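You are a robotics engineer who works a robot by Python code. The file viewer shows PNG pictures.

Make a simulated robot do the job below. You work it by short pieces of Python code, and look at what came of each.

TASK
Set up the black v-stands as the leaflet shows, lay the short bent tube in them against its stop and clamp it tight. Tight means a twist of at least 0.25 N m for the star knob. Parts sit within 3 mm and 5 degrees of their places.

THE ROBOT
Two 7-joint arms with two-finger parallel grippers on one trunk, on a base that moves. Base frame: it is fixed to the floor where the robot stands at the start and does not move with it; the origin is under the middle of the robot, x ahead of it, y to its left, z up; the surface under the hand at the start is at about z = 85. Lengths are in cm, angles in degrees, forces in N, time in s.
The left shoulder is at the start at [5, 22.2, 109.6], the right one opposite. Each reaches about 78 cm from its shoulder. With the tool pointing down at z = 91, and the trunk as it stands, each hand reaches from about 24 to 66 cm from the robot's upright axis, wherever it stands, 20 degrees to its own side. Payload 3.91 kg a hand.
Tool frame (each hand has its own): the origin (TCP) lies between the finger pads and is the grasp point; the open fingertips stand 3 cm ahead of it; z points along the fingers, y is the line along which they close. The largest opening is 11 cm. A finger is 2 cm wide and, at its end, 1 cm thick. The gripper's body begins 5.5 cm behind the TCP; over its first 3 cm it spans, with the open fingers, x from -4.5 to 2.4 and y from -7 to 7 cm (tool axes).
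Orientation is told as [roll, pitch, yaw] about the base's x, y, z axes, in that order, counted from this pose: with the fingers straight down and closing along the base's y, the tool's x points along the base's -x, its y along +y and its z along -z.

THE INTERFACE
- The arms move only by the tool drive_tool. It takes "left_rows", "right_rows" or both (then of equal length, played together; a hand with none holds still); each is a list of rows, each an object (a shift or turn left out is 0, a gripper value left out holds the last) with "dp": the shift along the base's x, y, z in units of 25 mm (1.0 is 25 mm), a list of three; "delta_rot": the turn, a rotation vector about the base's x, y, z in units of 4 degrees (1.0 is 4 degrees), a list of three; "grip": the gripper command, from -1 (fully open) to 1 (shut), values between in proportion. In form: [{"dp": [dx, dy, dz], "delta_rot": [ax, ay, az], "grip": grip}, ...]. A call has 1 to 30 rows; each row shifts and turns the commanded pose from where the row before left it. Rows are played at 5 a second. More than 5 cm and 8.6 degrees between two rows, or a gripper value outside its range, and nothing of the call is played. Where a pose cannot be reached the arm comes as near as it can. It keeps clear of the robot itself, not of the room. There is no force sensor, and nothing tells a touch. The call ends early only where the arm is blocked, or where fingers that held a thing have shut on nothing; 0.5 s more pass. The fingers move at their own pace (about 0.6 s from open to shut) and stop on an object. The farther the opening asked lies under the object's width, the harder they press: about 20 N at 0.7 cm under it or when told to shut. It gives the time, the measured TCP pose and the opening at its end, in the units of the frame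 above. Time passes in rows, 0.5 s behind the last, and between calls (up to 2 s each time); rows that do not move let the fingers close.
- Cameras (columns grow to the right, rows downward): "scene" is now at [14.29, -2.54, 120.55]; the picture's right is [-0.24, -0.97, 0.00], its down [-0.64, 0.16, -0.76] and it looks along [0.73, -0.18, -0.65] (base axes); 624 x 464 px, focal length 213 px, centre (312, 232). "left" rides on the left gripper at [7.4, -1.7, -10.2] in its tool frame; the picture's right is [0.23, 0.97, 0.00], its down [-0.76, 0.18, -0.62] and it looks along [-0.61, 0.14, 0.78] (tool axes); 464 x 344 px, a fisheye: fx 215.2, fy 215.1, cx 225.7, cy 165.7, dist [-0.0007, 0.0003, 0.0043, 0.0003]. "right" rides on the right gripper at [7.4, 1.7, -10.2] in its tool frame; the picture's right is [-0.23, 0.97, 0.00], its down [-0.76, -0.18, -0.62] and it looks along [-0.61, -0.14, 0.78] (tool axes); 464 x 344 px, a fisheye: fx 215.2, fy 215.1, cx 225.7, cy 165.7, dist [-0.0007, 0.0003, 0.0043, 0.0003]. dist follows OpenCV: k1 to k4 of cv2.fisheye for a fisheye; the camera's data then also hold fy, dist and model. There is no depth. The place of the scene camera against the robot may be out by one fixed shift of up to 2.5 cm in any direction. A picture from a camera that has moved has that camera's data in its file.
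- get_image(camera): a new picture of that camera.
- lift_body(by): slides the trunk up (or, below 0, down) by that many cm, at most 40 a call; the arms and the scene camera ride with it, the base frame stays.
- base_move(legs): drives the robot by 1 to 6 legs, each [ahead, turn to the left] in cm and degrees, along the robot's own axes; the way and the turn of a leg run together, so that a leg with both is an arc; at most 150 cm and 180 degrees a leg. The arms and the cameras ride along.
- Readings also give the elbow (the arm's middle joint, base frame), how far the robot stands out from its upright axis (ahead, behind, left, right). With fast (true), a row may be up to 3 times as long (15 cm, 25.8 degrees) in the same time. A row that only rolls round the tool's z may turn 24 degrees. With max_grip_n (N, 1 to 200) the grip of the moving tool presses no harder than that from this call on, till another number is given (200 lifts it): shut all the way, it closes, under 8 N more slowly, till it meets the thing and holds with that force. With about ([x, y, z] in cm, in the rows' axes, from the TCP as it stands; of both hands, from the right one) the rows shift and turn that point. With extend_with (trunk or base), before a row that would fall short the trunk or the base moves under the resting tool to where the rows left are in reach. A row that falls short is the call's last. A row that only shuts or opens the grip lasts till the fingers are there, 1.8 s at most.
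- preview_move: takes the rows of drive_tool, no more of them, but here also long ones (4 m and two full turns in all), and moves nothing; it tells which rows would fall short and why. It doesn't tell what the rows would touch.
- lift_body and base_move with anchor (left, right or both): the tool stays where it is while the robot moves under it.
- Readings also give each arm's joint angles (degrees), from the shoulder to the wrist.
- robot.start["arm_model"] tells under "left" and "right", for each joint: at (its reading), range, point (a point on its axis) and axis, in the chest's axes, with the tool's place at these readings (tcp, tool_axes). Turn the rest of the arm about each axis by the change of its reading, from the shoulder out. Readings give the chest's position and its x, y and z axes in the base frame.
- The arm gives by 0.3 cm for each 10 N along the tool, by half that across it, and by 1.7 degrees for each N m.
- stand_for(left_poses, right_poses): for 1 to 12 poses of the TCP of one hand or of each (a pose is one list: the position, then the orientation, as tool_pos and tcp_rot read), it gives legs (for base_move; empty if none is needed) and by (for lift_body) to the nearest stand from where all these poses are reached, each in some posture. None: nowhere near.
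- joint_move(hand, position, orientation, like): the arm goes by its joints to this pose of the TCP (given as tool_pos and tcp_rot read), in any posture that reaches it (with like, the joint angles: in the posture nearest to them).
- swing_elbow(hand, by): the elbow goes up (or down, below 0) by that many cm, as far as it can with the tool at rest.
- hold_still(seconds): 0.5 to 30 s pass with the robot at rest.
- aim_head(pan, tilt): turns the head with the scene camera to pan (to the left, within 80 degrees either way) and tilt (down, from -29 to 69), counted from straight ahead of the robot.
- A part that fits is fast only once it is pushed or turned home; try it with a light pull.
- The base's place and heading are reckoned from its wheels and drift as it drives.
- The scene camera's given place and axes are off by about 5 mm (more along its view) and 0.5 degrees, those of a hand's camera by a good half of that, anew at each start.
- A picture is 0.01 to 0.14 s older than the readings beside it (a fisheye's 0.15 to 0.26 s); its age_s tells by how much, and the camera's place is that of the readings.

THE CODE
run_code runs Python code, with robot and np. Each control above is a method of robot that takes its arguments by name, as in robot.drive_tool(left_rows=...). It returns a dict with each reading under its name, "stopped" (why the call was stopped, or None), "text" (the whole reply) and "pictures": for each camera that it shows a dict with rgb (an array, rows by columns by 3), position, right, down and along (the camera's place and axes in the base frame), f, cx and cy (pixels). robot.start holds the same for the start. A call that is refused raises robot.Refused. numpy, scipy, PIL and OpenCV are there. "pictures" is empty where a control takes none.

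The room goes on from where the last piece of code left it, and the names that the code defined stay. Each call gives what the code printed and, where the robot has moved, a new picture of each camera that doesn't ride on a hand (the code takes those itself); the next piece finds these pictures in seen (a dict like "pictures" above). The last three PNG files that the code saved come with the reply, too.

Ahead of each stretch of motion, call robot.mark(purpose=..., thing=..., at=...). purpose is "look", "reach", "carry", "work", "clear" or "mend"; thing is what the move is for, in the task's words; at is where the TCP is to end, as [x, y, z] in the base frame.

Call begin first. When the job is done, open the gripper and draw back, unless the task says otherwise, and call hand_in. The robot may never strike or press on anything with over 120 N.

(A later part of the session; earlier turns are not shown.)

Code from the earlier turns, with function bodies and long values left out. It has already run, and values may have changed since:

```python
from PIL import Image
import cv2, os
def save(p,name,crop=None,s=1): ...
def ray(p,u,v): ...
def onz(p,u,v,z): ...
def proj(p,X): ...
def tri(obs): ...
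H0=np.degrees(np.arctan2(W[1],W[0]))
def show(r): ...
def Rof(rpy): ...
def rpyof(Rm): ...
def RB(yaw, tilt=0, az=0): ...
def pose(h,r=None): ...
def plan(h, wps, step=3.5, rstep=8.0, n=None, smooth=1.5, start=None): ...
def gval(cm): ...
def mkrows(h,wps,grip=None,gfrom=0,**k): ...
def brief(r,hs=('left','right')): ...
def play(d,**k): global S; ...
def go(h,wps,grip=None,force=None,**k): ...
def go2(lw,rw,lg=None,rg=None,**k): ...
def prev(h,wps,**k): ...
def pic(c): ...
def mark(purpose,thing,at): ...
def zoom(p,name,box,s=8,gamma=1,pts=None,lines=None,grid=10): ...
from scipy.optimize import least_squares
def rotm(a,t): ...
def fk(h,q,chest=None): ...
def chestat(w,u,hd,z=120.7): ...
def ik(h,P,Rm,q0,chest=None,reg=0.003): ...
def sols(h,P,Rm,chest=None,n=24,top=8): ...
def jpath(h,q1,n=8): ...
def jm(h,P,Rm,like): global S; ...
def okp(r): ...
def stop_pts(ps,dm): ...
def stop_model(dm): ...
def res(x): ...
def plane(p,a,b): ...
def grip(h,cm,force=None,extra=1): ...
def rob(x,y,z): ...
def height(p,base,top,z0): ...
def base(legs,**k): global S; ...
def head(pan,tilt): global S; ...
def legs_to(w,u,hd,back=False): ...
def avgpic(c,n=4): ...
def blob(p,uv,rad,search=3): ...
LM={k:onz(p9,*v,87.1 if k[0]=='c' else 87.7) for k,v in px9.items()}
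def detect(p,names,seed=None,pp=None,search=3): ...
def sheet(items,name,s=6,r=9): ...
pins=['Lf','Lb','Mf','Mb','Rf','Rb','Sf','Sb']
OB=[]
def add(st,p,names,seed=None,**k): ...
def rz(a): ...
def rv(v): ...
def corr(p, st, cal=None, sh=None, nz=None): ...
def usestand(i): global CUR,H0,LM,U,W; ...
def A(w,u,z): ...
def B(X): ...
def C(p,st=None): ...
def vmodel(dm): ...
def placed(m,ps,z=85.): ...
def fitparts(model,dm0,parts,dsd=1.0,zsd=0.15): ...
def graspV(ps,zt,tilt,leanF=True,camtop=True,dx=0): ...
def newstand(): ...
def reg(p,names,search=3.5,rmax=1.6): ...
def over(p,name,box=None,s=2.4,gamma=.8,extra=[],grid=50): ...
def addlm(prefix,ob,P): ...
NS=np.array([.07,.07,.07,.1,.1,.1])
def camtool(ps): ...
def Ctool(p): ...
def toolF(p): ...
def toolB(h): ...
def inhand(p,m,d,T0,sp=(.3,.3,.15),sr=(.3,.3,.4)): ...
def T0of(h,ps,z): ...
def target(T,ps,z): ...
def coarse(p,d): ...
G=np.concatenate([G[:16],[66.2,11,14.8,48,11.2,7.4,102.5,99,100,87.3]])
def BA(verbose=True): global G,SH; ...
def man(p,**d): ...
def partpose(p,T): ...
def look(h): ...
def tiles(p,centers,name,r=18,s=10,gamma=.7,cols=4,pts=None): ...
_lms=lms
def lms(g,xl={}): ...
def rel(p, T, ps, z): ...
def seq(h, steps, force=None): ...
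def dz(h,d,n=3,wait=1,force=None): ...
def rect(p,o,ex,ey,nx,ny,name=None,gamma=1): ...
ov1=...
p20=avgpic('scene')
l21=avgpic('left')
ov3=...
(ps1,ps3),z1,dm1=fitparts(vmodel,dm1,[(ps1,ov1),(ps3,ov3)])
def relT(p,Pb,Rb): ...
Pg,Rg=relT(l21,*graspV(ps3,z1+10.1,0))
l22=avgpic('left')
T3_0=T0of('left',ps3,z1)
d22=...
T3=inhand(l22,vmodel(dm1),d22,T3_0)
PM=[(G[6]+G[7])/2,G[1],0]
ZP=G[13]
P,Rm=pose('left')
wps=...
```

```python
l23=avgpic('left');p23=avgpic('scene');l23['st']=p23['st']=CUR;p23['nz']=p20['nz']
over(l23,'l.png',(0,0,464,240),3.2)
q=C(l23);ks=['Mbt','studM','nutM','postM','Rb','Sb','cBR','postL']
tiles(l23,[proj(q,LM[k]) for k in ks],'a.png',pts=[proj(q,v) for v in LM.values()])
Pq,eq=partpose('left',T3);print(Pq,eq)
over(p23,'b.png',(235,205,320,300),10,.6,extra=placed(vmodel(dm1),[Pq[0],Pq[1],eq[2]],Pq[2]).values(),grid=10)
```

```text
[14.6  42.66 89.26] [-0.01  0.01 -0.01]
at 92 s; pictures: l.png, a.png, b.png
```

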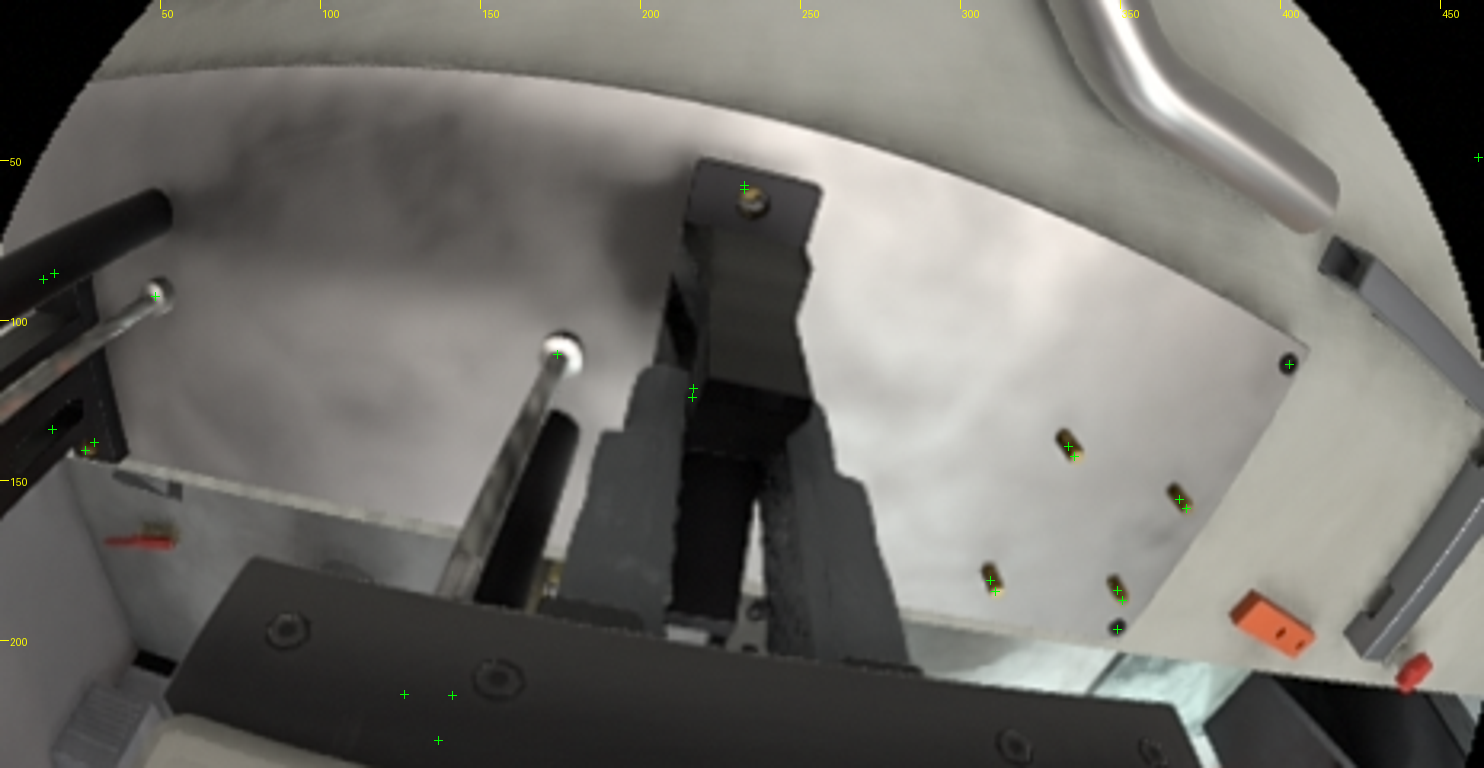

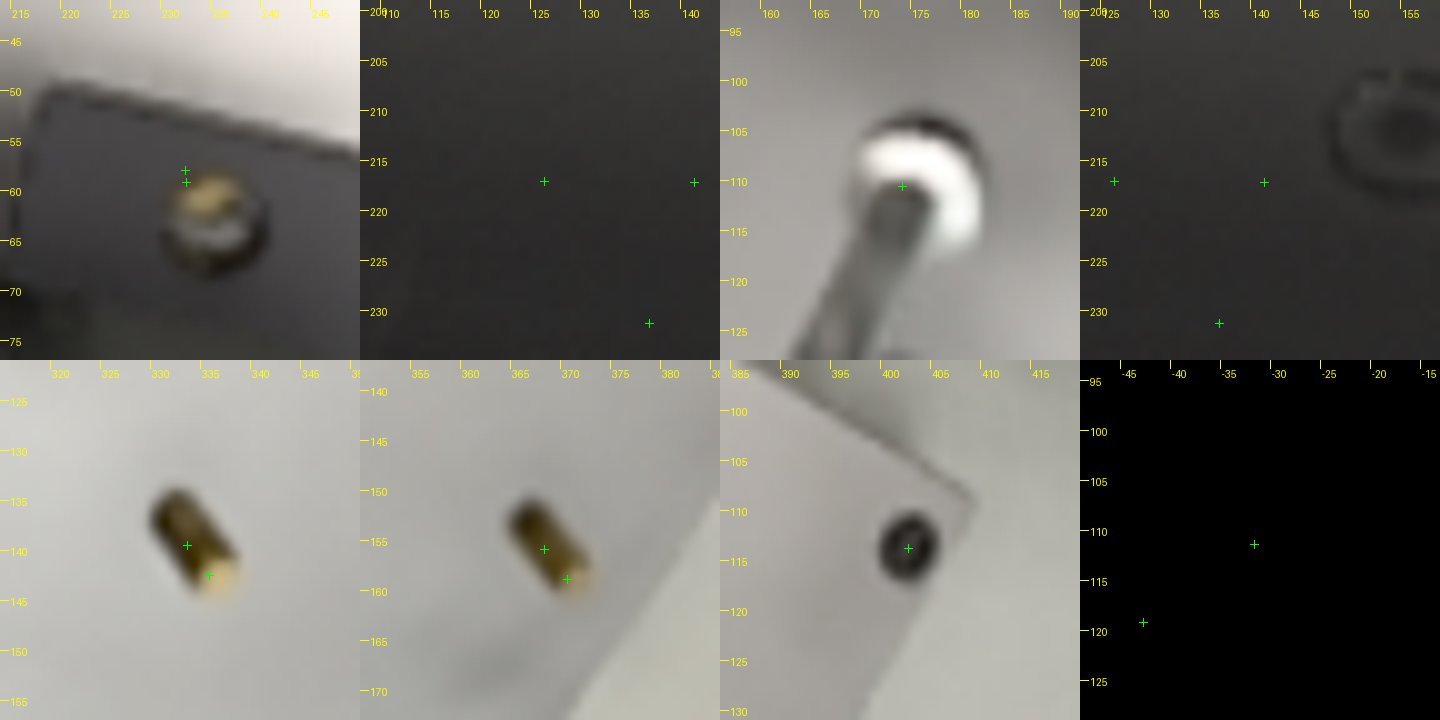

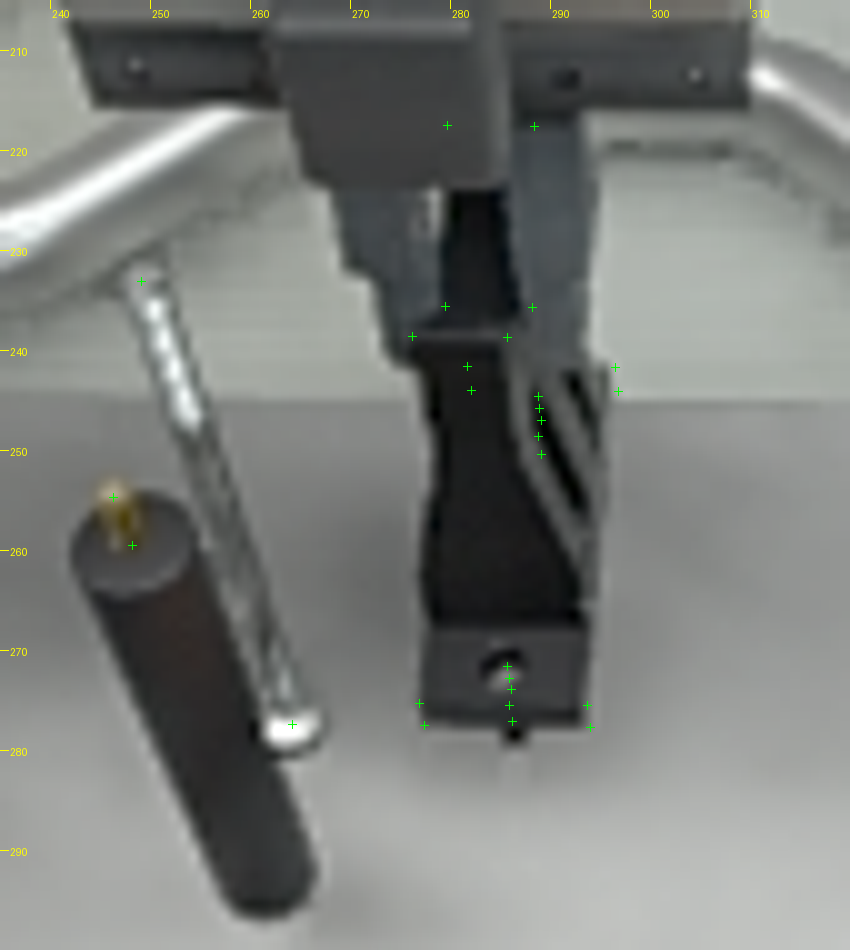

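```python
def lms(g,xl={}):
    d=_lms(g,xl)
    for k in pins: d[k+'t']=(d[k][0],d[k][1],g[13]+1.4)
    return d
reg(l23,['Rb','Rf','Sb','Sf','cBR','cFR'],2);man(l23,nutM=(175.7,110.3),Rbt=(336.8,142.6),Sbt=(371.7,159.2),Mbt=(234.6,59.3),nutL=(49.5,92.3))
BA()
(ps1,ps3),z1,dm1=fitparts(vmodel,dm1,[(ps1,ov1),(ps3,ov3)])
T3=inhand(l22,vmodel(dm1),d22,T3_0)
PM=[(G[6]+G[7])/2,G[1],0];ZP=G[13];print(PM,ZP)
print(partpose(l23,T3),partpose('left',T3))
P,Rm=toolF(l23);print([P+Rm@(T3[0]+T3[1]@vmodel(dm1)[k]) for k in('hF0','hN0')],LM['Mb'],LM['Mf'])
q=C(l23);print({k:(v-proj(q,LM[k])).round(1).tolist() for k,v in OB[-1][2].items()})
```

```text
left {'Rb': [0.5, -0.5], 'Rf': [0.5, -0.9], 'Sb': [0.4, -0.3], 'Sf': [0.5, -0.6], 'cBR': [0.1, -0.1], 'cFR': [0.3, -0.5]}
G [ 72.8   42.82  27.82  20.46   3.18  12.41  11.08  18.51   5.09  12.51   5.9   11.7   87.58  87.05  19.62  77.12  66.32  11.4   14.98  47.84  11.19
   7.59 102.27  99.54 100.94  87.15] 
SH [-0.14  0.09 -1.33]
scene [ 0.56 -1.07 -0.15 -0.18 -0.43 -0.05] [0.16 0.3  0.27 0.09 0.09 0.08]
left [ 0.06  0.14  0.11 -0.19 -0.33 -0.17] [0.07 0.11 0.16 0.08 0.07 0.08]
right [-0.03 -0.02  0.21 -0.02 -0.    0.14] [0.11 0.12 0.19 0.12 0.11 0.1 ]
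stand [ 41.41 -17.52 -23.92] rms [0.61, 1.04, 0.4, 0.25, 0.4, 0.38, 0.29, 0.34] nz [-0.05  0.04 -0.05 -0.04  0.   -0.01]
poses [[44.84 27.64 23.32]
 [29.66 94.91 67.2 ]] z 85.26 dm [ 4.58  1.78  0.92  2.74  0.87 10.81  8.48  3.68] 
res px [ 0.   0.1  0.   0.4 -0.5 -0.4  0.1  0.1 -0.3  0.2  0.3  0.2 -0.   0.   0.4  0.   0.1  0.2  0.1  0.2  0.6 -0.3 -0.1  0.1  0.5 -0.2  0.1  0.3 -0.2
  0.2  0.1  0.3  0.2  0.  -0.1  0.2 -0.2  0.3 -0.2  0.1  0.1  0.1 -0.   0.1  0.3 -0.1  0.2 -0.3  0.1 -0.4  0.1 -0.1 -0.1  0.2  0.   0.1  0.2  0.4
 -0.1  0.2  0.1  0.5 -0.2  0.2 -0.1  0.1 -0.1 -0.2 -0.1  0.4 -0.4 -0.3 -0.1  0.  -0.9  0.  -0.4  0.4  0.2 -0.2  1.2 -0.3 -0.1  0.1  0.1 -0.3  0.3
  0.8  0.1 -0.2 -0.4  0.1 -0.2 -0.3  0.1  0.2 -0.   0.5 -0.1 -0.1  0.  -0.2]
inhand corr [-0.07  0.14  0.04  0.08  0.3  -0.07] res [-0.2  0.5  0.1 -0.1  0.2 -0.3 -0.5 -0.2  0.4  0.6 -0.1 -0.2  0.2 -0.5]
[np.float64(14.791367117659188), np.float64(42.81934870882574), 0] 87.04814823911056
(array([14.75, 42.72, 89.23]), array([-0.05, -0.01,  0.  ])) (array([14.6 , 42.76, 89.24]), array([-0.02, -0.  , -0.01]))
[array([18.43, 42.72, 89.23]), array([11.07, 42.72, 89.23])] [18.51 42.82 87.58] [11.08 42.82 87.58]
{'Rb': [-0.1, -0.1], 'Rf': [-0.1, -0.4], 'Sb': [0.1, 0.1], 'Sf': [0.1, -0.1], 'cBR': [-0.1, 0.1], 'cFR': [-0.0, -0.0], 'nutM': [0.1, 0.0], 'Rbt': [-0.1, -0.2], 'Sbt': [0.1, 0.0], 'Mbt': [0.3, 0.0], 'nutL': [-0.0, 0.1]}
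at 92 s; pictures: none, as the robot has not moved
```

```python
def insert(p,T,ps,thing,box=(190,40,300,150)):
    h=p['cam'];g=rel(p,T,ps,ZP+0.45)
    seq(h,[(*rel(p,T,ps,ZP+1.8),2),(*g,4)])
    a=pic(h);short=pose(h)[0][2]-g[0][2];print('short by',round(short,2));ims=[a]
    if short<0.3:
        mark('work',thing,g[0]-[0,0,.45]);dz(h,-1.0,4);print(partpose(h,T));ims.append(pic(h))
    Image.fromarray(np.hstack([np.array(zoom(l,None,box,6,.6)) for l in ims])).save('a.png')
    return g[0][2]-1.0
zc=insert(l23,T3,PM,'tapered black v-stand');print(zc)
p24=pic('scene');p24['st']=CUR;p24['nz']=p20['nz'];over(p24,'b.png',(235,205,320,300),10,.6,extra=placed(vmodel(dm1),PM,ZP).values(),grid=10)
```

```text
t 94.8 stopped: None
  left B [14.87 42.69 97.58] rot [-0.1, 0.4, 156.2] yawB 180.1 open 1.81 q [89.2, 73.9, -98.2, 132.6, -96.7, 83.7, 94.6] elbB [ 14.99  71.39 120.29]
short by -0.06
t 95.9 stopped: None
  left B [15.02 42.71 97.31] rot [0.0, 0.1, 156.3] yawB 180.2 open 1.78 q [91.6, 73.9, -101.6, 132.0, -96.7, 82.1, 94.1] elbB [ 14.84  71.44 120.67]
(array([14.78, 42.76, 87.18]), array([-0.02,  0.3 ,  0.09]))
96.63634897290653
at 96 s; pictures: scene, a.png, b.png
```

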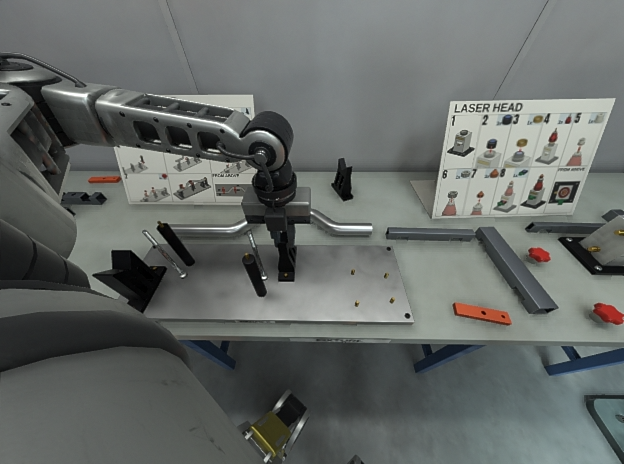

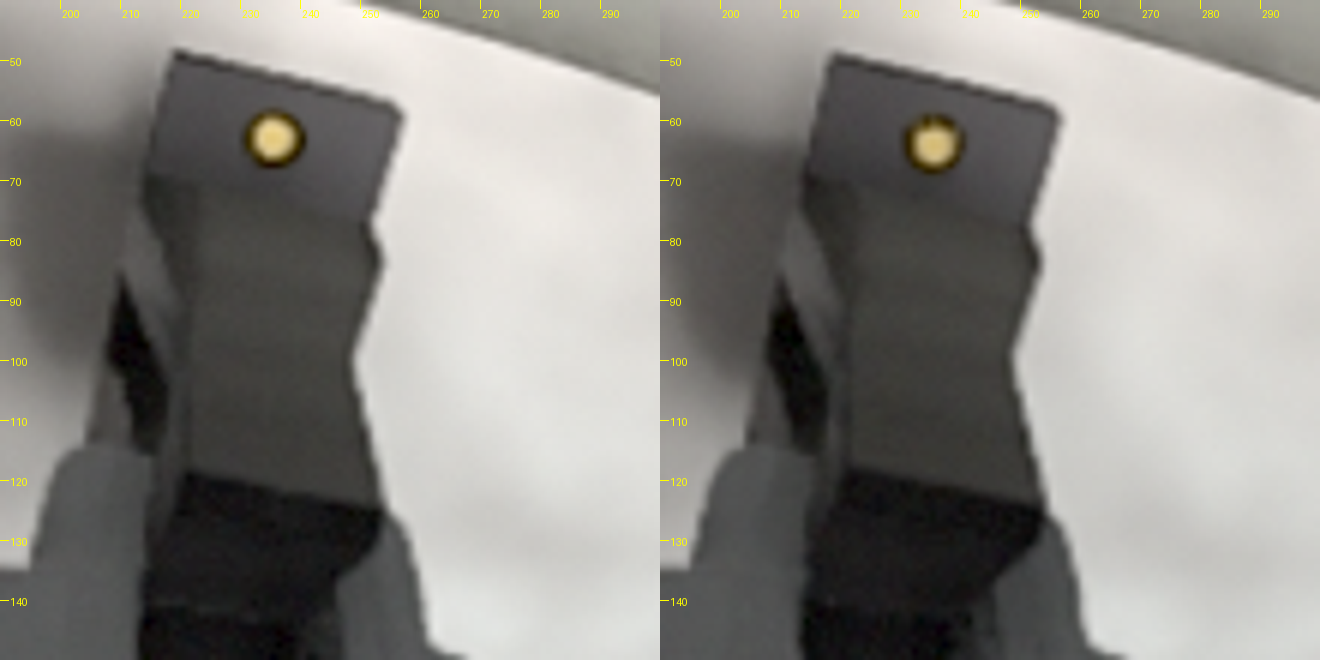

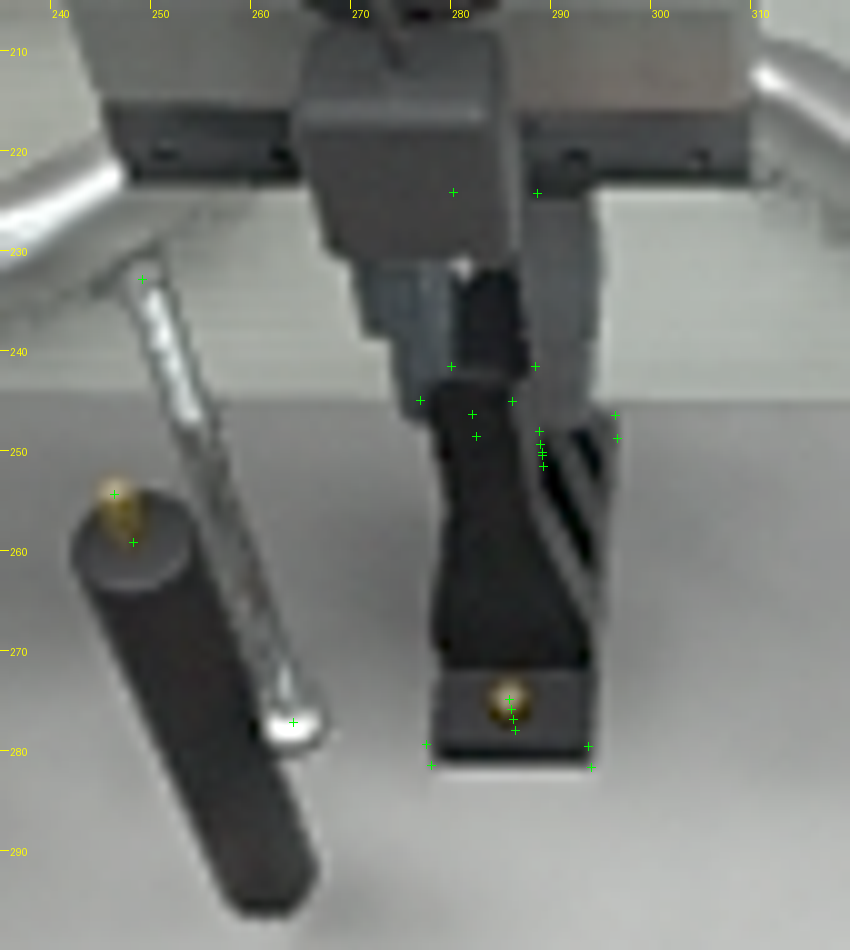

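```python
def shift(a,b,box):
    x0,y0,x1,y1=box;f=lambda p:cv2.GaussianBlur(p['rgb'][y0:y1,x0:x1].astype(np.float32).mean(2),(0,0),.8)
    M=np.eye(2,3,dtype=np.float32)
    try: cv2.findTransformECC(f(a),f(b),M,cv2.MOTION_TRANSLATION,(3,100,1e-5),None,1)
    except Exception as e: return None
    return M[:,2].round(2)
def pull(h,d,boxes):
    a=avgpic(h);z0=pose(h)[0][2];dz(h,d,3,2);b=avgpic(h);print('rose',round(pose(h)[0][2]-z0,2),[shift(a,b,x) for x in boxes]);return a,b
a,b=pull('left',0.87,[(320,120,400,200),(150,90,195,135),(220,52,252,78)])
```

```text
t 97.0 stopped: None
  left B [14.92 42.9  97.51] rot [0.0, 0.2, 156.3] yawB 180.2 open 1.79 q [91.8, 74.1, -101.2, 132.6, -96.4, 82.6, 94.5] elbB [ 14.72  71.54 120.46]
rose 0.2 [array([-0.02, -1.37], dtype=float32), array([ 1.13, -1.64], dtype=float32), array([ 0.77, -1.23], dtype=float32)]
at 97 s; pictures: scene
```

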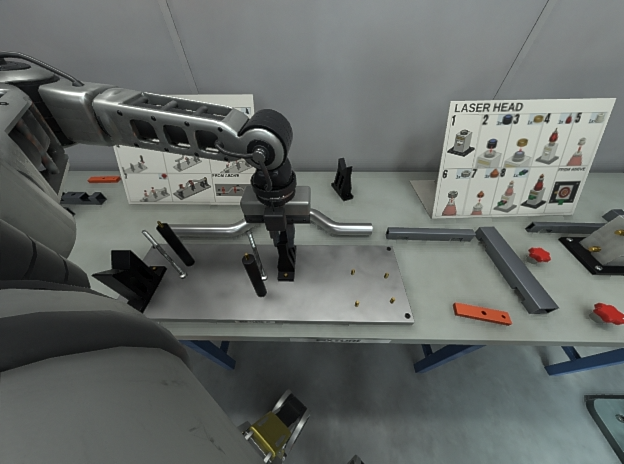

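```python
p25=avgpic('scene');print('foot',shift(p24,p25,(272,262,300,288)),'gripper',shift(p24,p25,(240,205,315,234)),'post',shift(p24,p25,(236,250,272,300)))
Image.fromarray(np.hstack([np.array(zoom(l,None,(160,40,290,200),6,.55)) for l in(a,b)])).save('a.png')
```

```text
foot [-0.29 -0.38] gripper [-0.55 -0.1 ] post [-0.15  0.11]
at 97 s; pictures: a.png
```

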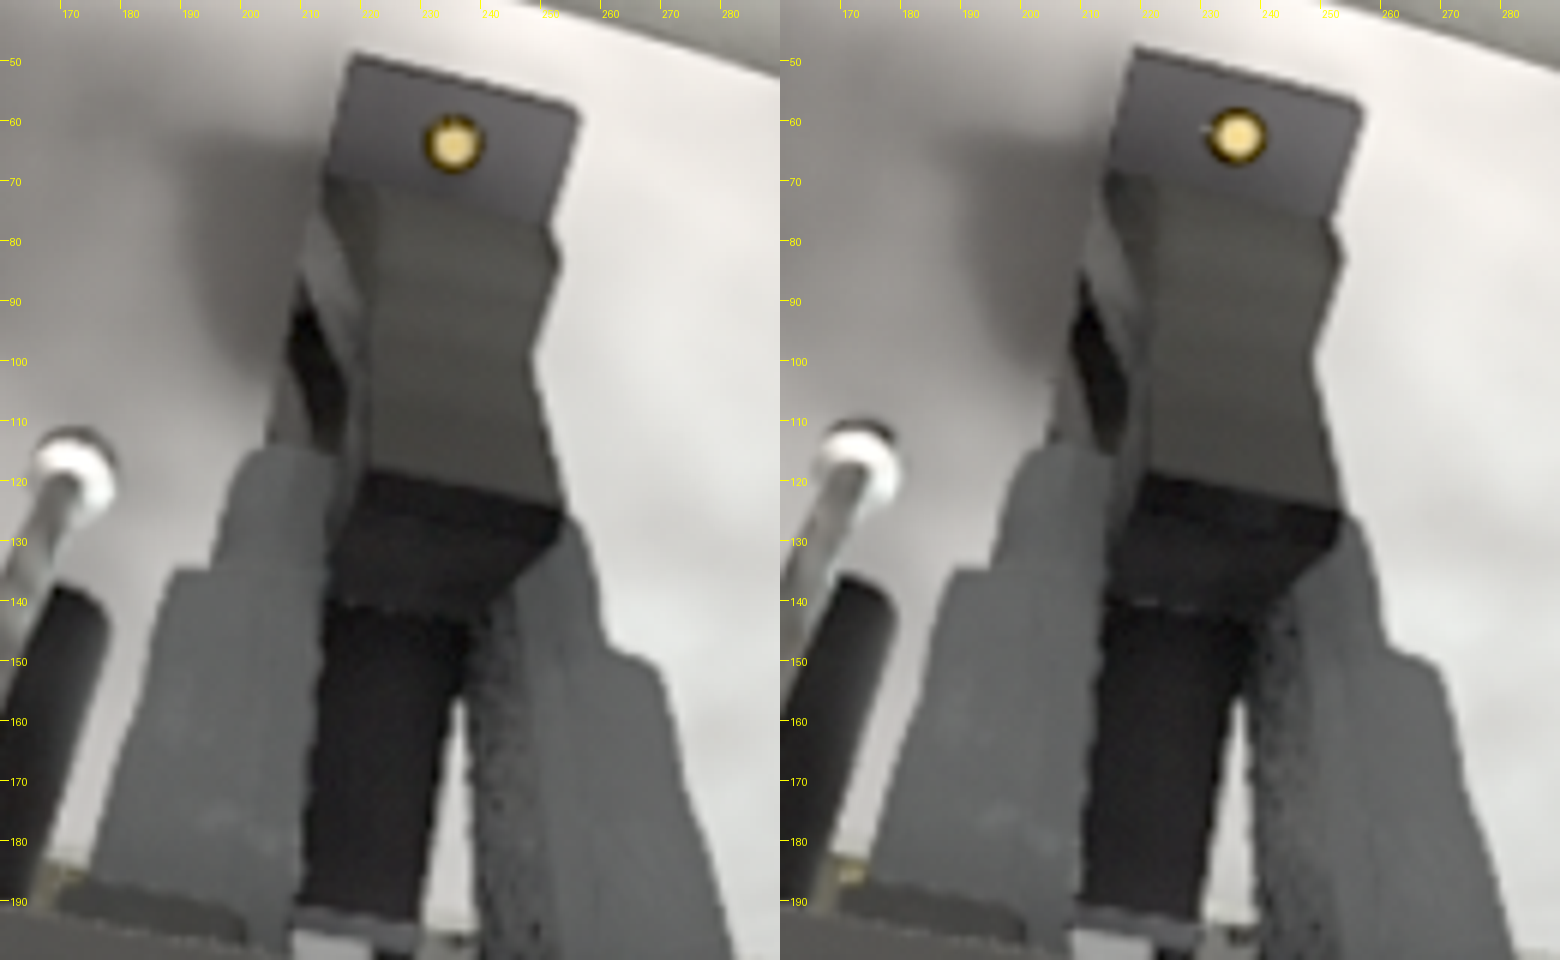

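```python
def locate(p,names=[],search=2,**extra):
    p['st']=CUR;p.pop('nz',None);d=detect(p,names,None,C(p),search);d.update({k:np.array(v) for k,v in extra.items()})
    X=np.array([LM[k] for k in d]);uv=np.array(list(d.values()));sg=np.array([.25 if k[0]=='c' else .45 for k in d])[:,None]
    s=least_squares(lambda n:np.concatenate([((proj(corr(p,CUR,nz=n),X)-uv)/sg).ravel(),n/(NS*1.5)]),np.zeros(6),loss='soft_l1',f_scale=2);p['nz']=s.x
    print('nz',s.x,{k:(v-proj(C(p),LM[k])).round(1).tolist() for k,v in d.items()})
for l,n in((a,(172.2,118.5)),(b,(173.3,116.9))):
    locate(l,['Rb','Rf','Sb','Sf','cBR'],nutM=n);print(partpose(l,T3))
```

```text
nz [-0.17  0.02  0.04 -0.04 -0.18 -0.04] {'Rb': [0.0, -0.1], 'Rf': [0.0, -0.3], 'Sb': [0.2, 0.1], 'Sf': [0.1, -0.0], 'cBR': [-0.0, 0.1], 'nutM': [0.0, 0.0]}
(array([14.79, 42.78, 87.17]), array([ 0.03,  0.2 , -0.03]))
nz [-0.03  0.01  0.05 -0.02 -0.06 -0.06] {'Rb': [-0.1, -0.1], 'Rf': [0.1, -0.1], 'Sb': [0.1, 0.1], 'Sf': [0.1, -0.1], 'cBR': [0.0, 0.1], 'nutM': [-0.1, -0.1]}
(array([14.7 , 42.86, 87.38]), array([-0.07,  0.12, -0.01]))
at 97 s; pictures: none, as the robot has not moved
```

```python
a0,b0=a,b
mark('work','tapered black v-stand',pose('left')[0]-[0,0,.3])
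def zrows(d,n): return [{'dp':[0,0,d/2.5/n]}]*n
Z0=[{'dp':[0,0,0]}]
lat=rz(H0)@np.array([.05,-.02,0])/2.5
play({'left':zrows(1.5,3)+[{'dp':[float(lat[0]),float(lat[1]),0]}]+Z0+zrows(-1.6,4)+zrows(-1.2,5)+Z0*2})
c=avgpic('left');boxes=[(320,120,400,200),(150,90,195,135),(220,52,252,78),(222,112,252,135)]
print([shift(a0,c,x) for x in boxes])
locate(c,['Rb','Rf','Sb','Sf','cBR'],nutM=np.array([172.2,118.5])+shift(a0,c,(160,108,184,130)));print(partpose(c,T3))
p26=avgpic('scene');print('foot',shift(p24,p26,(272,262,300,288)),'pins',shift(p24,p26,(345,265,400,310)),'nut',shift(p24,p26,(255,270,272,300)))
Image.fromarray(np.hstack([np.array(zoom(l,None,(160,40,290,200),6,.55)) for l in(a0,c)])).save('a.png')
```

```text
t 100.3 stopped: None
  left B [14.94 42.59 97.34] rot [-0.1, 0.5, 156.2] yawB 180.1 open 1.79 q [90.6, 73.9, -100.7, 131.9, -97.1, 82.3, 94.2] elbB [ 14.86  71.42 120.23]
[array([0.  , 0.67], dtype=float32), array([-0.04,  0.67], dtype=float32), array([-0.18,  0.47], dtype=float32), array([ 0.04, -0.15], dtype=float32)]
nz [-0.03  0.07  0.07 -0.07 -0.08 -0.01] {'Rb': [-0.1, -0.1], 'Rf': [-0.0, -0.2], 'Sb': [0.2, 0.1], 'Sf': [0.2, 0.0], 'cBR': [0.0, 0.0], 'nutM': [-0.1, -0.1]}
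(array([14.86, 42.8 , 87.12]), array([-0.  , -0.06, -0.03]))
foot [ 0.08 -0.18] pins [-0.07 -0.27] nut [ 0.14 -0.21]
at 100 s; pictures: scene, a.png
```

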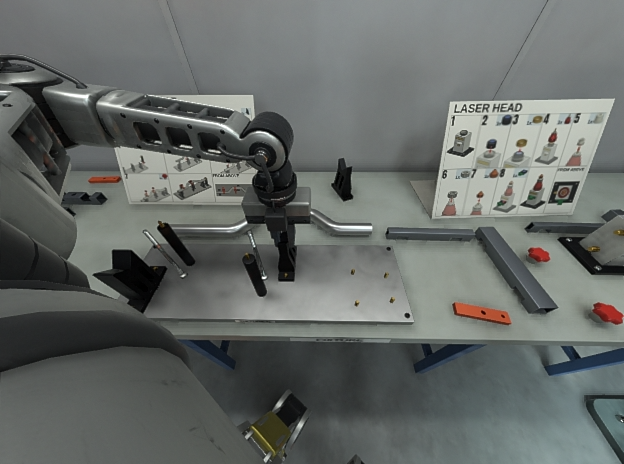

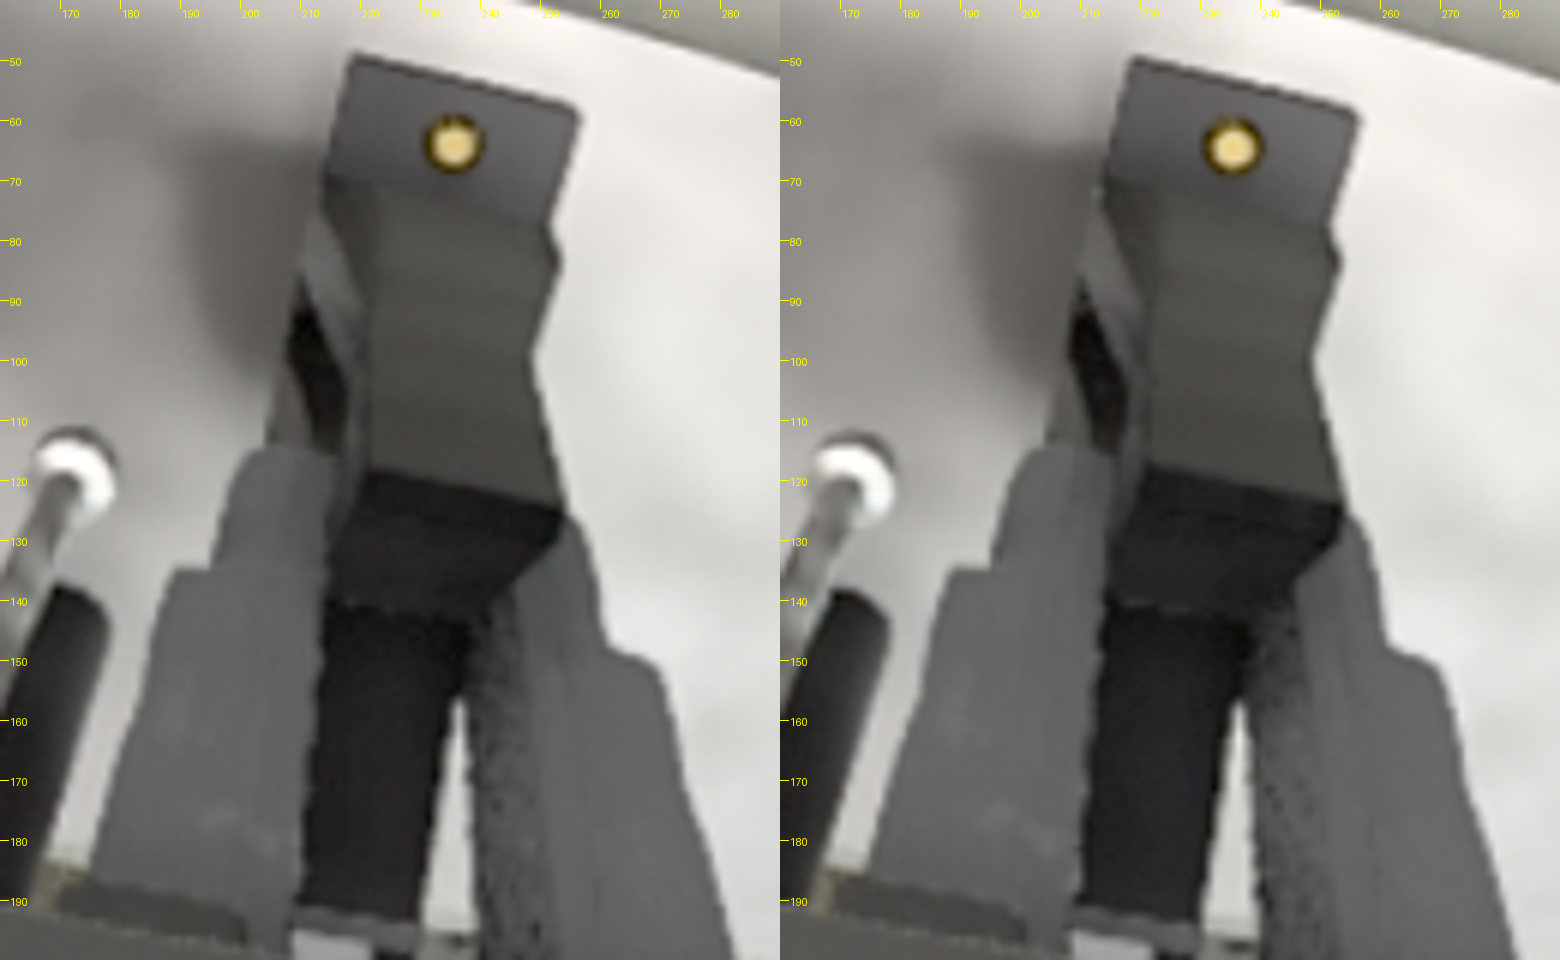

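```python
dz('left',1.19,5,2)
d=avgpic('left');print([shift(a0,d,x) for x in boxes])
locate(d,['Rb','Rf','Sb','Sf','cBR'],nutM=np.array([172.2,118.5])+shift(a0,d,(160,108,184,130)));print(partpose(d,T3))
p27=avgpic('scene')
for p in(p25,p26,p27):print('foot',shift(p26,p,(272,262,300,288)),'pins',shift(p26,p,(345,265,400,310)),'nut',shift(p26,p,(255,270,272,300)))
```

```text
t 101.9 stopped: None
  left B [15.01 42.79 97.51] rot [0.1, 0.2, 156.1] yawB 180.0 open 1.78 q [90.8, 74.0, -100.2, 132.3, -96.5, 82.9, 94.3] elbB [ 14.94  71.32 120.48]
[array([-0.07, -0.43], dtype=float32), array([ 0.96, -0.38], dtype=float32), array([ 0.17, -0.09], dtype=float32), array([-0.14, -0.03], dtype=float32)]
nz [-0.04  0.01  0.04  0.   -0.07  0.04] {'Rb': [-0.1, -0.1], 'Rf': [0.1, -0.1], 'Sb': [0.2, 0.0], 'Sf': [0.1, 0.1], 'cBR': [-0.0, 0.0], 'nutM': [-0.0, 0.1]}
(array([14.8 , 42.86, 87.32]), array([ 0.05,  0.22, -0.04]))
foot [-0.34 -0.24] pins [0.12 0.31] nut [-0.33  0.24]
foot [-0. -0.] pins [ 0. -0.] nut [-0.  0.]
foot [-0.27 -0.16] pins [0.1  0.34] nut [-0.34  0.26]
at 102 s; pictures: scene
```

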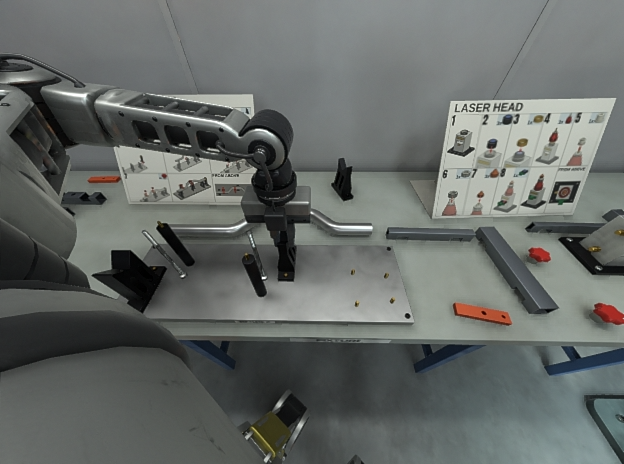

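```python
P,Rm=pose('left')
for tl in(15,20,25):
    Pg,Rg=graspV(ps1,z1+10.2,tl,dx=-2.2*np.sin(np.radians(tl)));q,e=ik('left',Pg,Rg,np.array([95,23,-131,41,-77,64,80.]));print(tl,q.round(),round(e,2))
Pg,Rg=graspV(ps1,z1+10.2,20,dx=-0.75)
wps=[(P+[0,0,7],Rm),(A(28,37,105),RB(190,8,15)),(Pg-Rg[:,2]*7.5,Rg)]
if okp(prev('left',wps+[(Pg,Rg)],step=3)):
    dz('left',-0.5,2,0)
    mark('clear','tapered black v-stand',wps[0][0])
    grip('left',4.4,extra=0)
    mark('reach','last tapered black v-stand',Pg)
    go('left',wps,step=3)
```

```text
15 [  92.   18. -127.   32.  -72.   69.   72.] 0.0
20 [  95.   19. -130.   39.  -77.   66.   80.] 0.0
25 [  97.   19. -133.   45.  -81.   63.   87.] 0.0
18 every row is in reach
t 102.5 stopped: None
  left B [14.98 42.85 97.34] rot [0.1, 0.1, 156.1] yawB 180.0 open 1.78 q [90.4, 74.0, -100.3, 132.0, -96.7, 82.5, 94.0] elbB [ 14.66  71.39 120.2 ]
t 103.8 stopped: None
  left B [15.12 42.86 97.03] rot [0.1, 0.1, 156.1] yawB 180.0 open 4.4 q [89.9, 73.9, -100.5, 131.8, -97.2, 82.1, 94.0] elbB [ 15.    71.66 120.2 ]
t 107.3 stopped: None
  left B [ 41.74  26.19 102.5 ] rot [-0.1, 20.0, 179.7] yawB 203.6 open 4.4 q [93.3, 25.7, -99.1, 50.3, -102.9, 84.0, 84.9] elbB [ 19.18  47.79 122.08]
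at 107 s; pictures: scene
```

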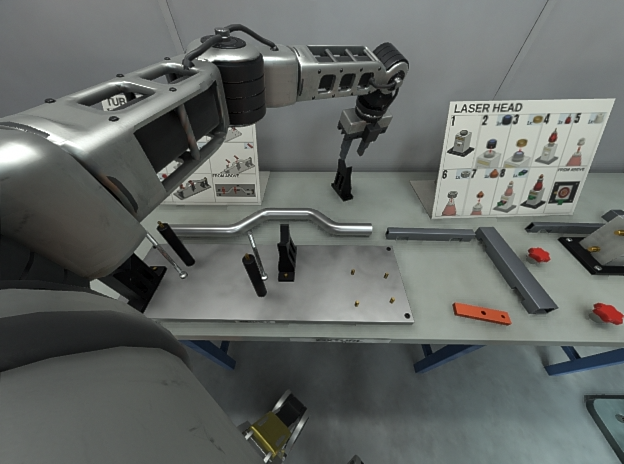

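```python
l28=avgpic('left');l28['st']=CUR
over(l28,'l.png',(0,0,464,240),3.2,extra=placed(vmodel(dm1),ps1,z1).values());zoom(l28,'a.png',(185,60,265,170),10,.5)
```

```text
at 107 s; pictures: l.png, a.png
```

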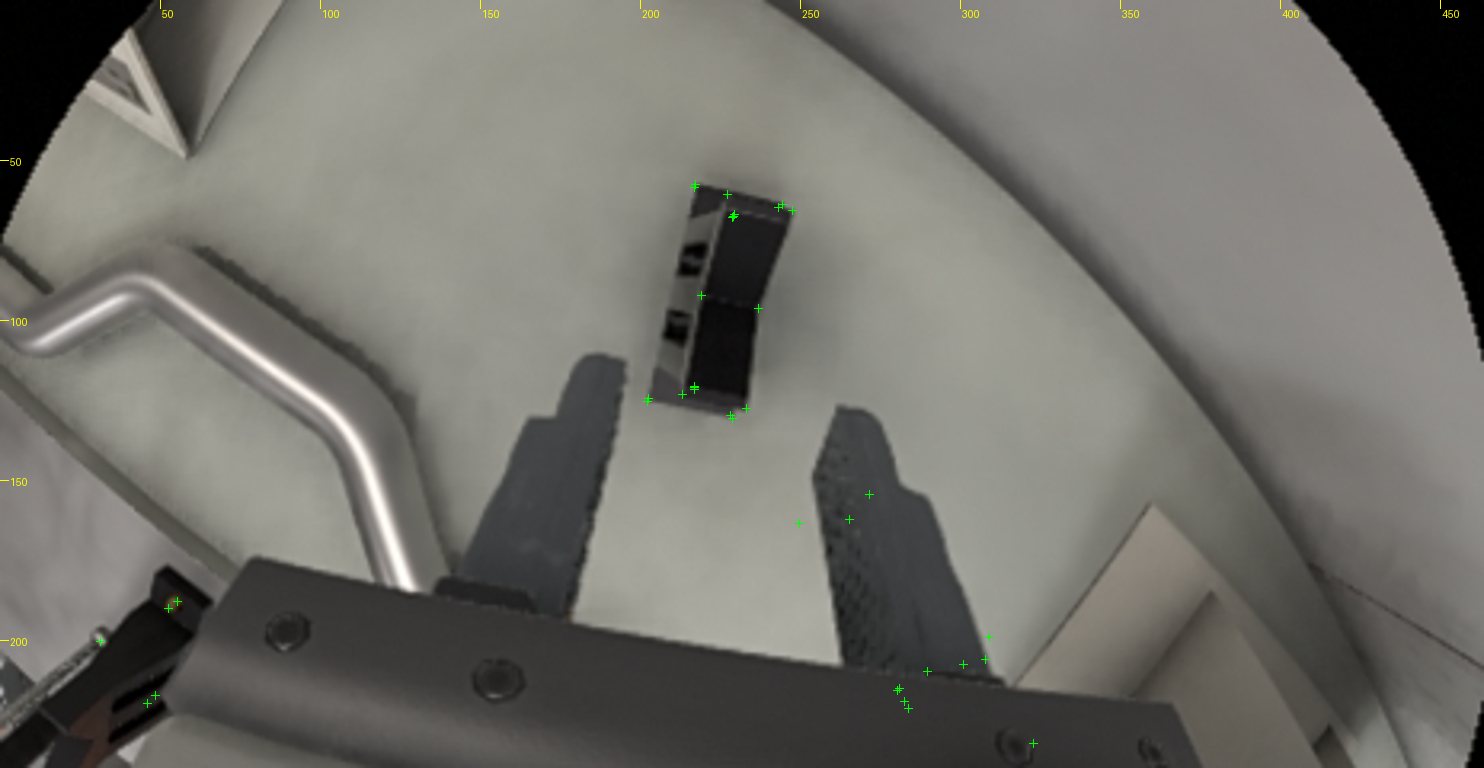

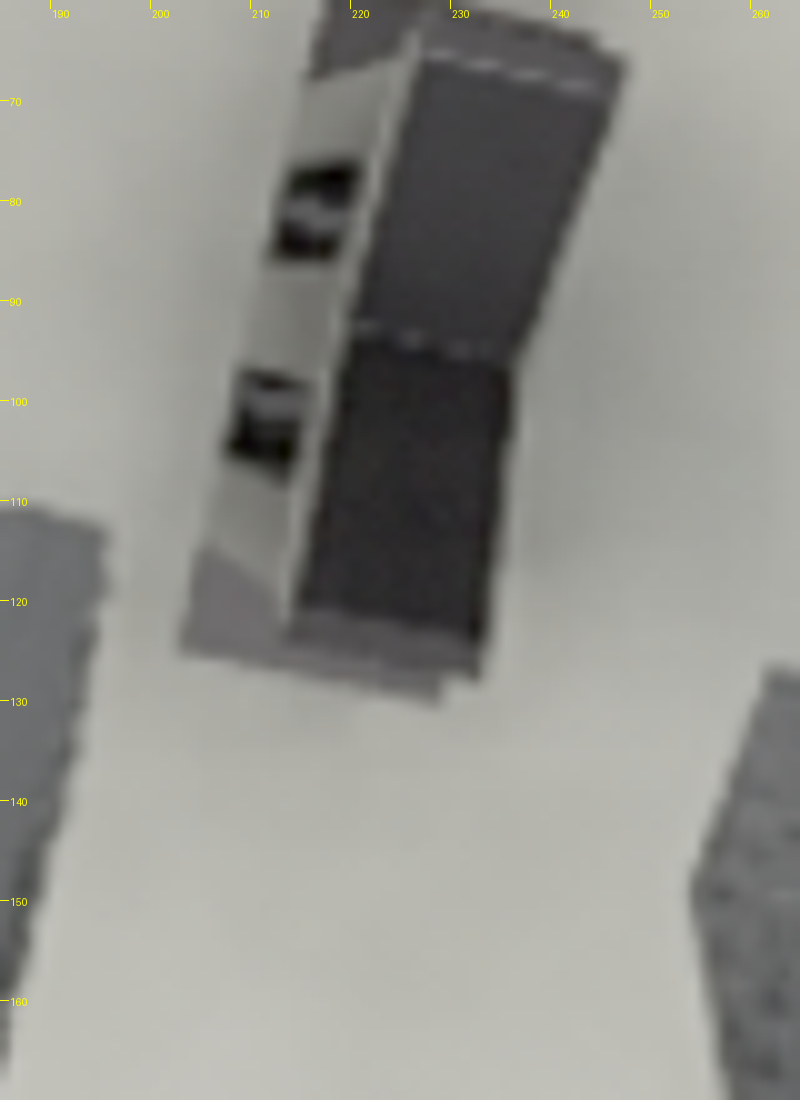

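```python
ov1+=[(l28,dict(tFR=(248,65.7),tNR=(233.2,128.3),fNL1=(202.5,125.3),fNR1=(229,130.8),vL=(219.3,92.3),vR=(237,95.8)))]
(ps1,ps3),z1,dm1=fitparts(vmodel,dm1,[(ps1,ov1),(ps3,ov3)])
Pg,Rg=relT(l28,*graspV(ps1,z1+10.15,20,dx=-.75))
go('left',[(Pg,Rg)],step=2)
grip('left',0)
l29=avgpic('left');l29['st']=CUR
over(l29,'a.png',(185,75,275,210),8,.5,extra=placed(vmodel(dm1),ps1,z1).values(),grid=10)
T1_0=T0of('left',ps1,z1);print(T1_0)
```

```text
poses [[44.84 27.64 23.25]
 [29.66 94.91 67.21]] z 85.26 dm [ 4.58  1.79  0.92  2.75  0.87 10.82  8.47  3.68] 
res px [ 0.   0.1  0.   0.4 -0.5 -0.4  0.1  0.  -0.3  0.2  0.3  0.2 -0.   0.1  0.4  0.1  0.1  0.2  0.1  0.2  0.7 -0.3 -0.   0.1  0.6 -0.2  0.1  0.3 -0.2
  0.2  0.2  0.4  0.3 -0.  -0.1  0.2 -0.2  0.3 -0.2  0.1  0.1  0.  -0.   0.1  0.3 -0.1  0.2 -0.3  0.1 -0.4  0.1 -0.1 -0.1  0.2  0.   0.   0.3  0.4
 -0.1  0.2  0.1  0.4 -0.2  0.2 -0.1 -0.   0.1 -0.6 -0.1  0.2 -0.1  0.1 -0.1 -0.   0.1  0.5 -0.1  0.1 -0.1 -0.2 -0.   0.4 -0.4 -0.3 -0.1  0.  -0.8
  0.  -0.3  0.4  0.2 -0.2  1.2 -0.3 -0.1  0.1  0.1 -0.4  0.3  0.6  0.1 -0.  -0.5  0.3 -0.2 -0.3  0.1  0.2 -0.1  0.6 -0.1 -0.   0.  -0.2]
t 109.0 stopped: None
  left B [44.25 27.35 95.69] rot [-0.1, 20.3, 179.1] yawB 203.0 open 4.4 q [85.7, 22.1, -99.5, 38.0, -103.7, 75.3, 78.5] elbB [ 18.71  45.66 118.04]
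t 109.7 stopped: None
  left B [44.29 27.32 95.7 ] rot [-0.2, 20.2, 179.2] yawB 203.1 open 1.78 q [85.7, 21.8, -99.5, 37.5, -103.7, 75.3, 78.4] elbB [ 18.84  45.32 118.13]
(array([-3.01, -0.04, 10.02]), array([[ 0.94, -0.  ,  0.35],
       [-0.  , -1.  , -0.  ],
       [ 0.35,  0.  , -0.94]]))
at 110 s; pictures: scene, a.png
```

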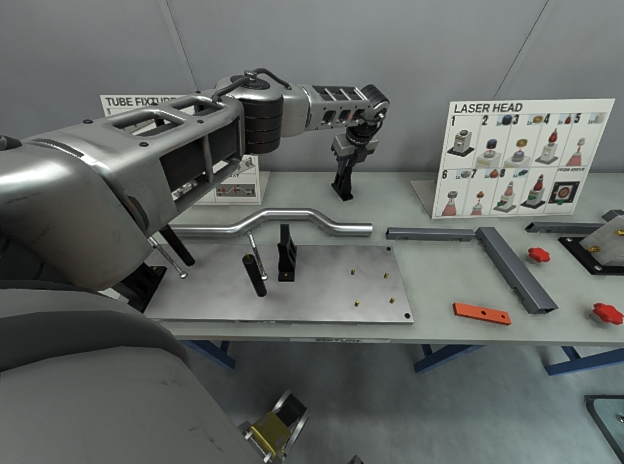

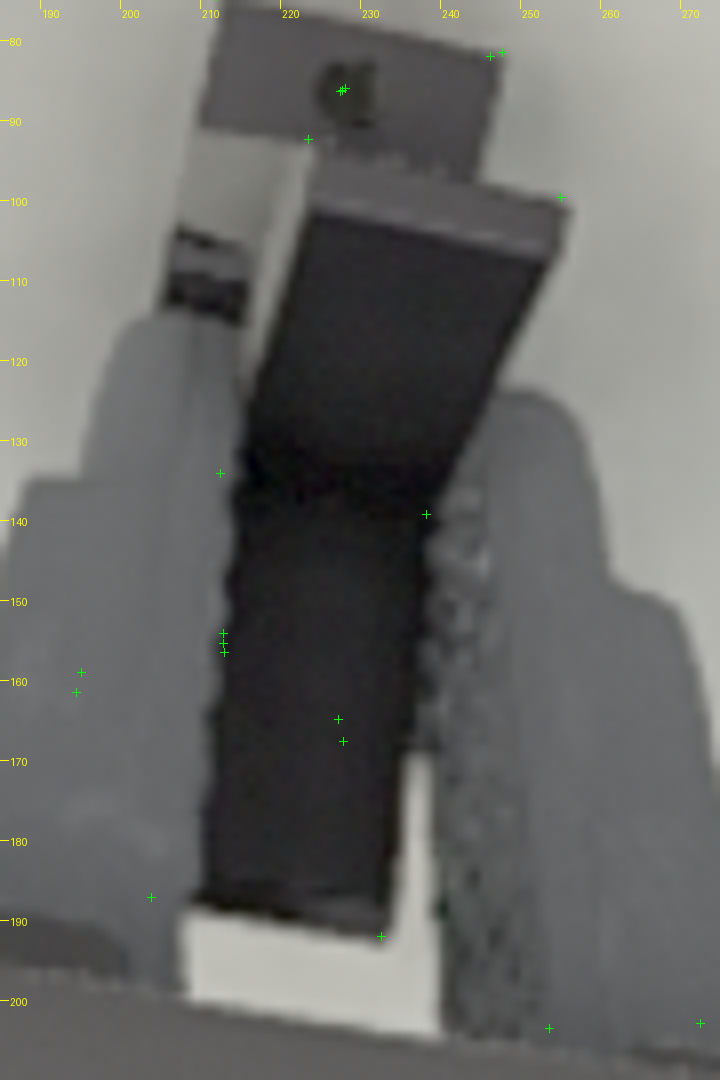

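```python
d29=dict(fFR1=(247.9,82),hF=(228.3,86.7),tFL=(224.4,93.2),tFR=(256.4,100.3),tNR=(233.7,193.3))
T1=inhand(l29,vmodel(dm1),d29,T1_0)
PR=[(G[8]+G[9])/2,G[2],0]
P,Rm=pose('left')
wps=[(P+[0,0,4],Rm),target(T1,[38,27.7,18],93),target(T1,[14,27.8,0],93),target(T1,PR,92),target(T1,PR,ZP+2.2)]
if okp(prev('left',wps,step=2.6,smooth=1)):
    mark('carry','last tapered black v-stand',target(T1,PR,ZP)[0])
    go('left',wps,step=2.6,smooth=1)
```

```text
inhand corr [-0.04  0.03  0.22  0.18  0.13  0.2 ] res [ 0.1 -0.   0.1 -0.1  0.1  0.  -0.2  0.2 -0.1 -0.2]
19 every row is in reach
t 113.9 stopped: None
  left B [ 7.93 27.72 99.29] rot [0.1, 19.9, 155.8] yawB 179.7 open 1.81 q [94.3, 30.0, -101.6, 128.6, -107.4, 94.2, 134.4] elbB [ 19.89  49.63 122.33]
at 114 s; pictures: scene
```

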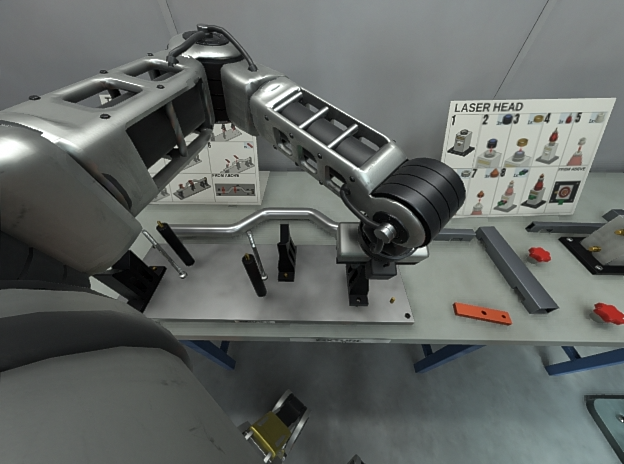

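```python
l30=avgpic('left');p30=avgpic('scene');l30['st']=p30['st']=CUR;p30['nz']=p20['nz']
over(l30,'l.png',(0,0,464,240),3.2)
q=C(l30);ks=['Rbt','Sbt','Sft','cBR','cFR','Mbt','Mft','postM']
tiles(l30,[proj(q,LM[k]) for k in ks],'a.png',pts=[proj(q,v) for v in LM.values()])
Pq,eq=partpose('left',T1);print(Pq,eq,shift(l29,l30,(222,95,250,125)))
over(p30,'b.png',(325,235,410,325),10,.6,extra=placed(vmodel(dm1),[Pq[0],Pq[1],eq[2]],Pq[2]).values(),grid=10)
```

```text
[ 8.47 27.76 89.06] [-0.1   0.44 -0.05] [-0.25 -0.04]
at 114 s; pictures: l.png, a.png, b.png
```

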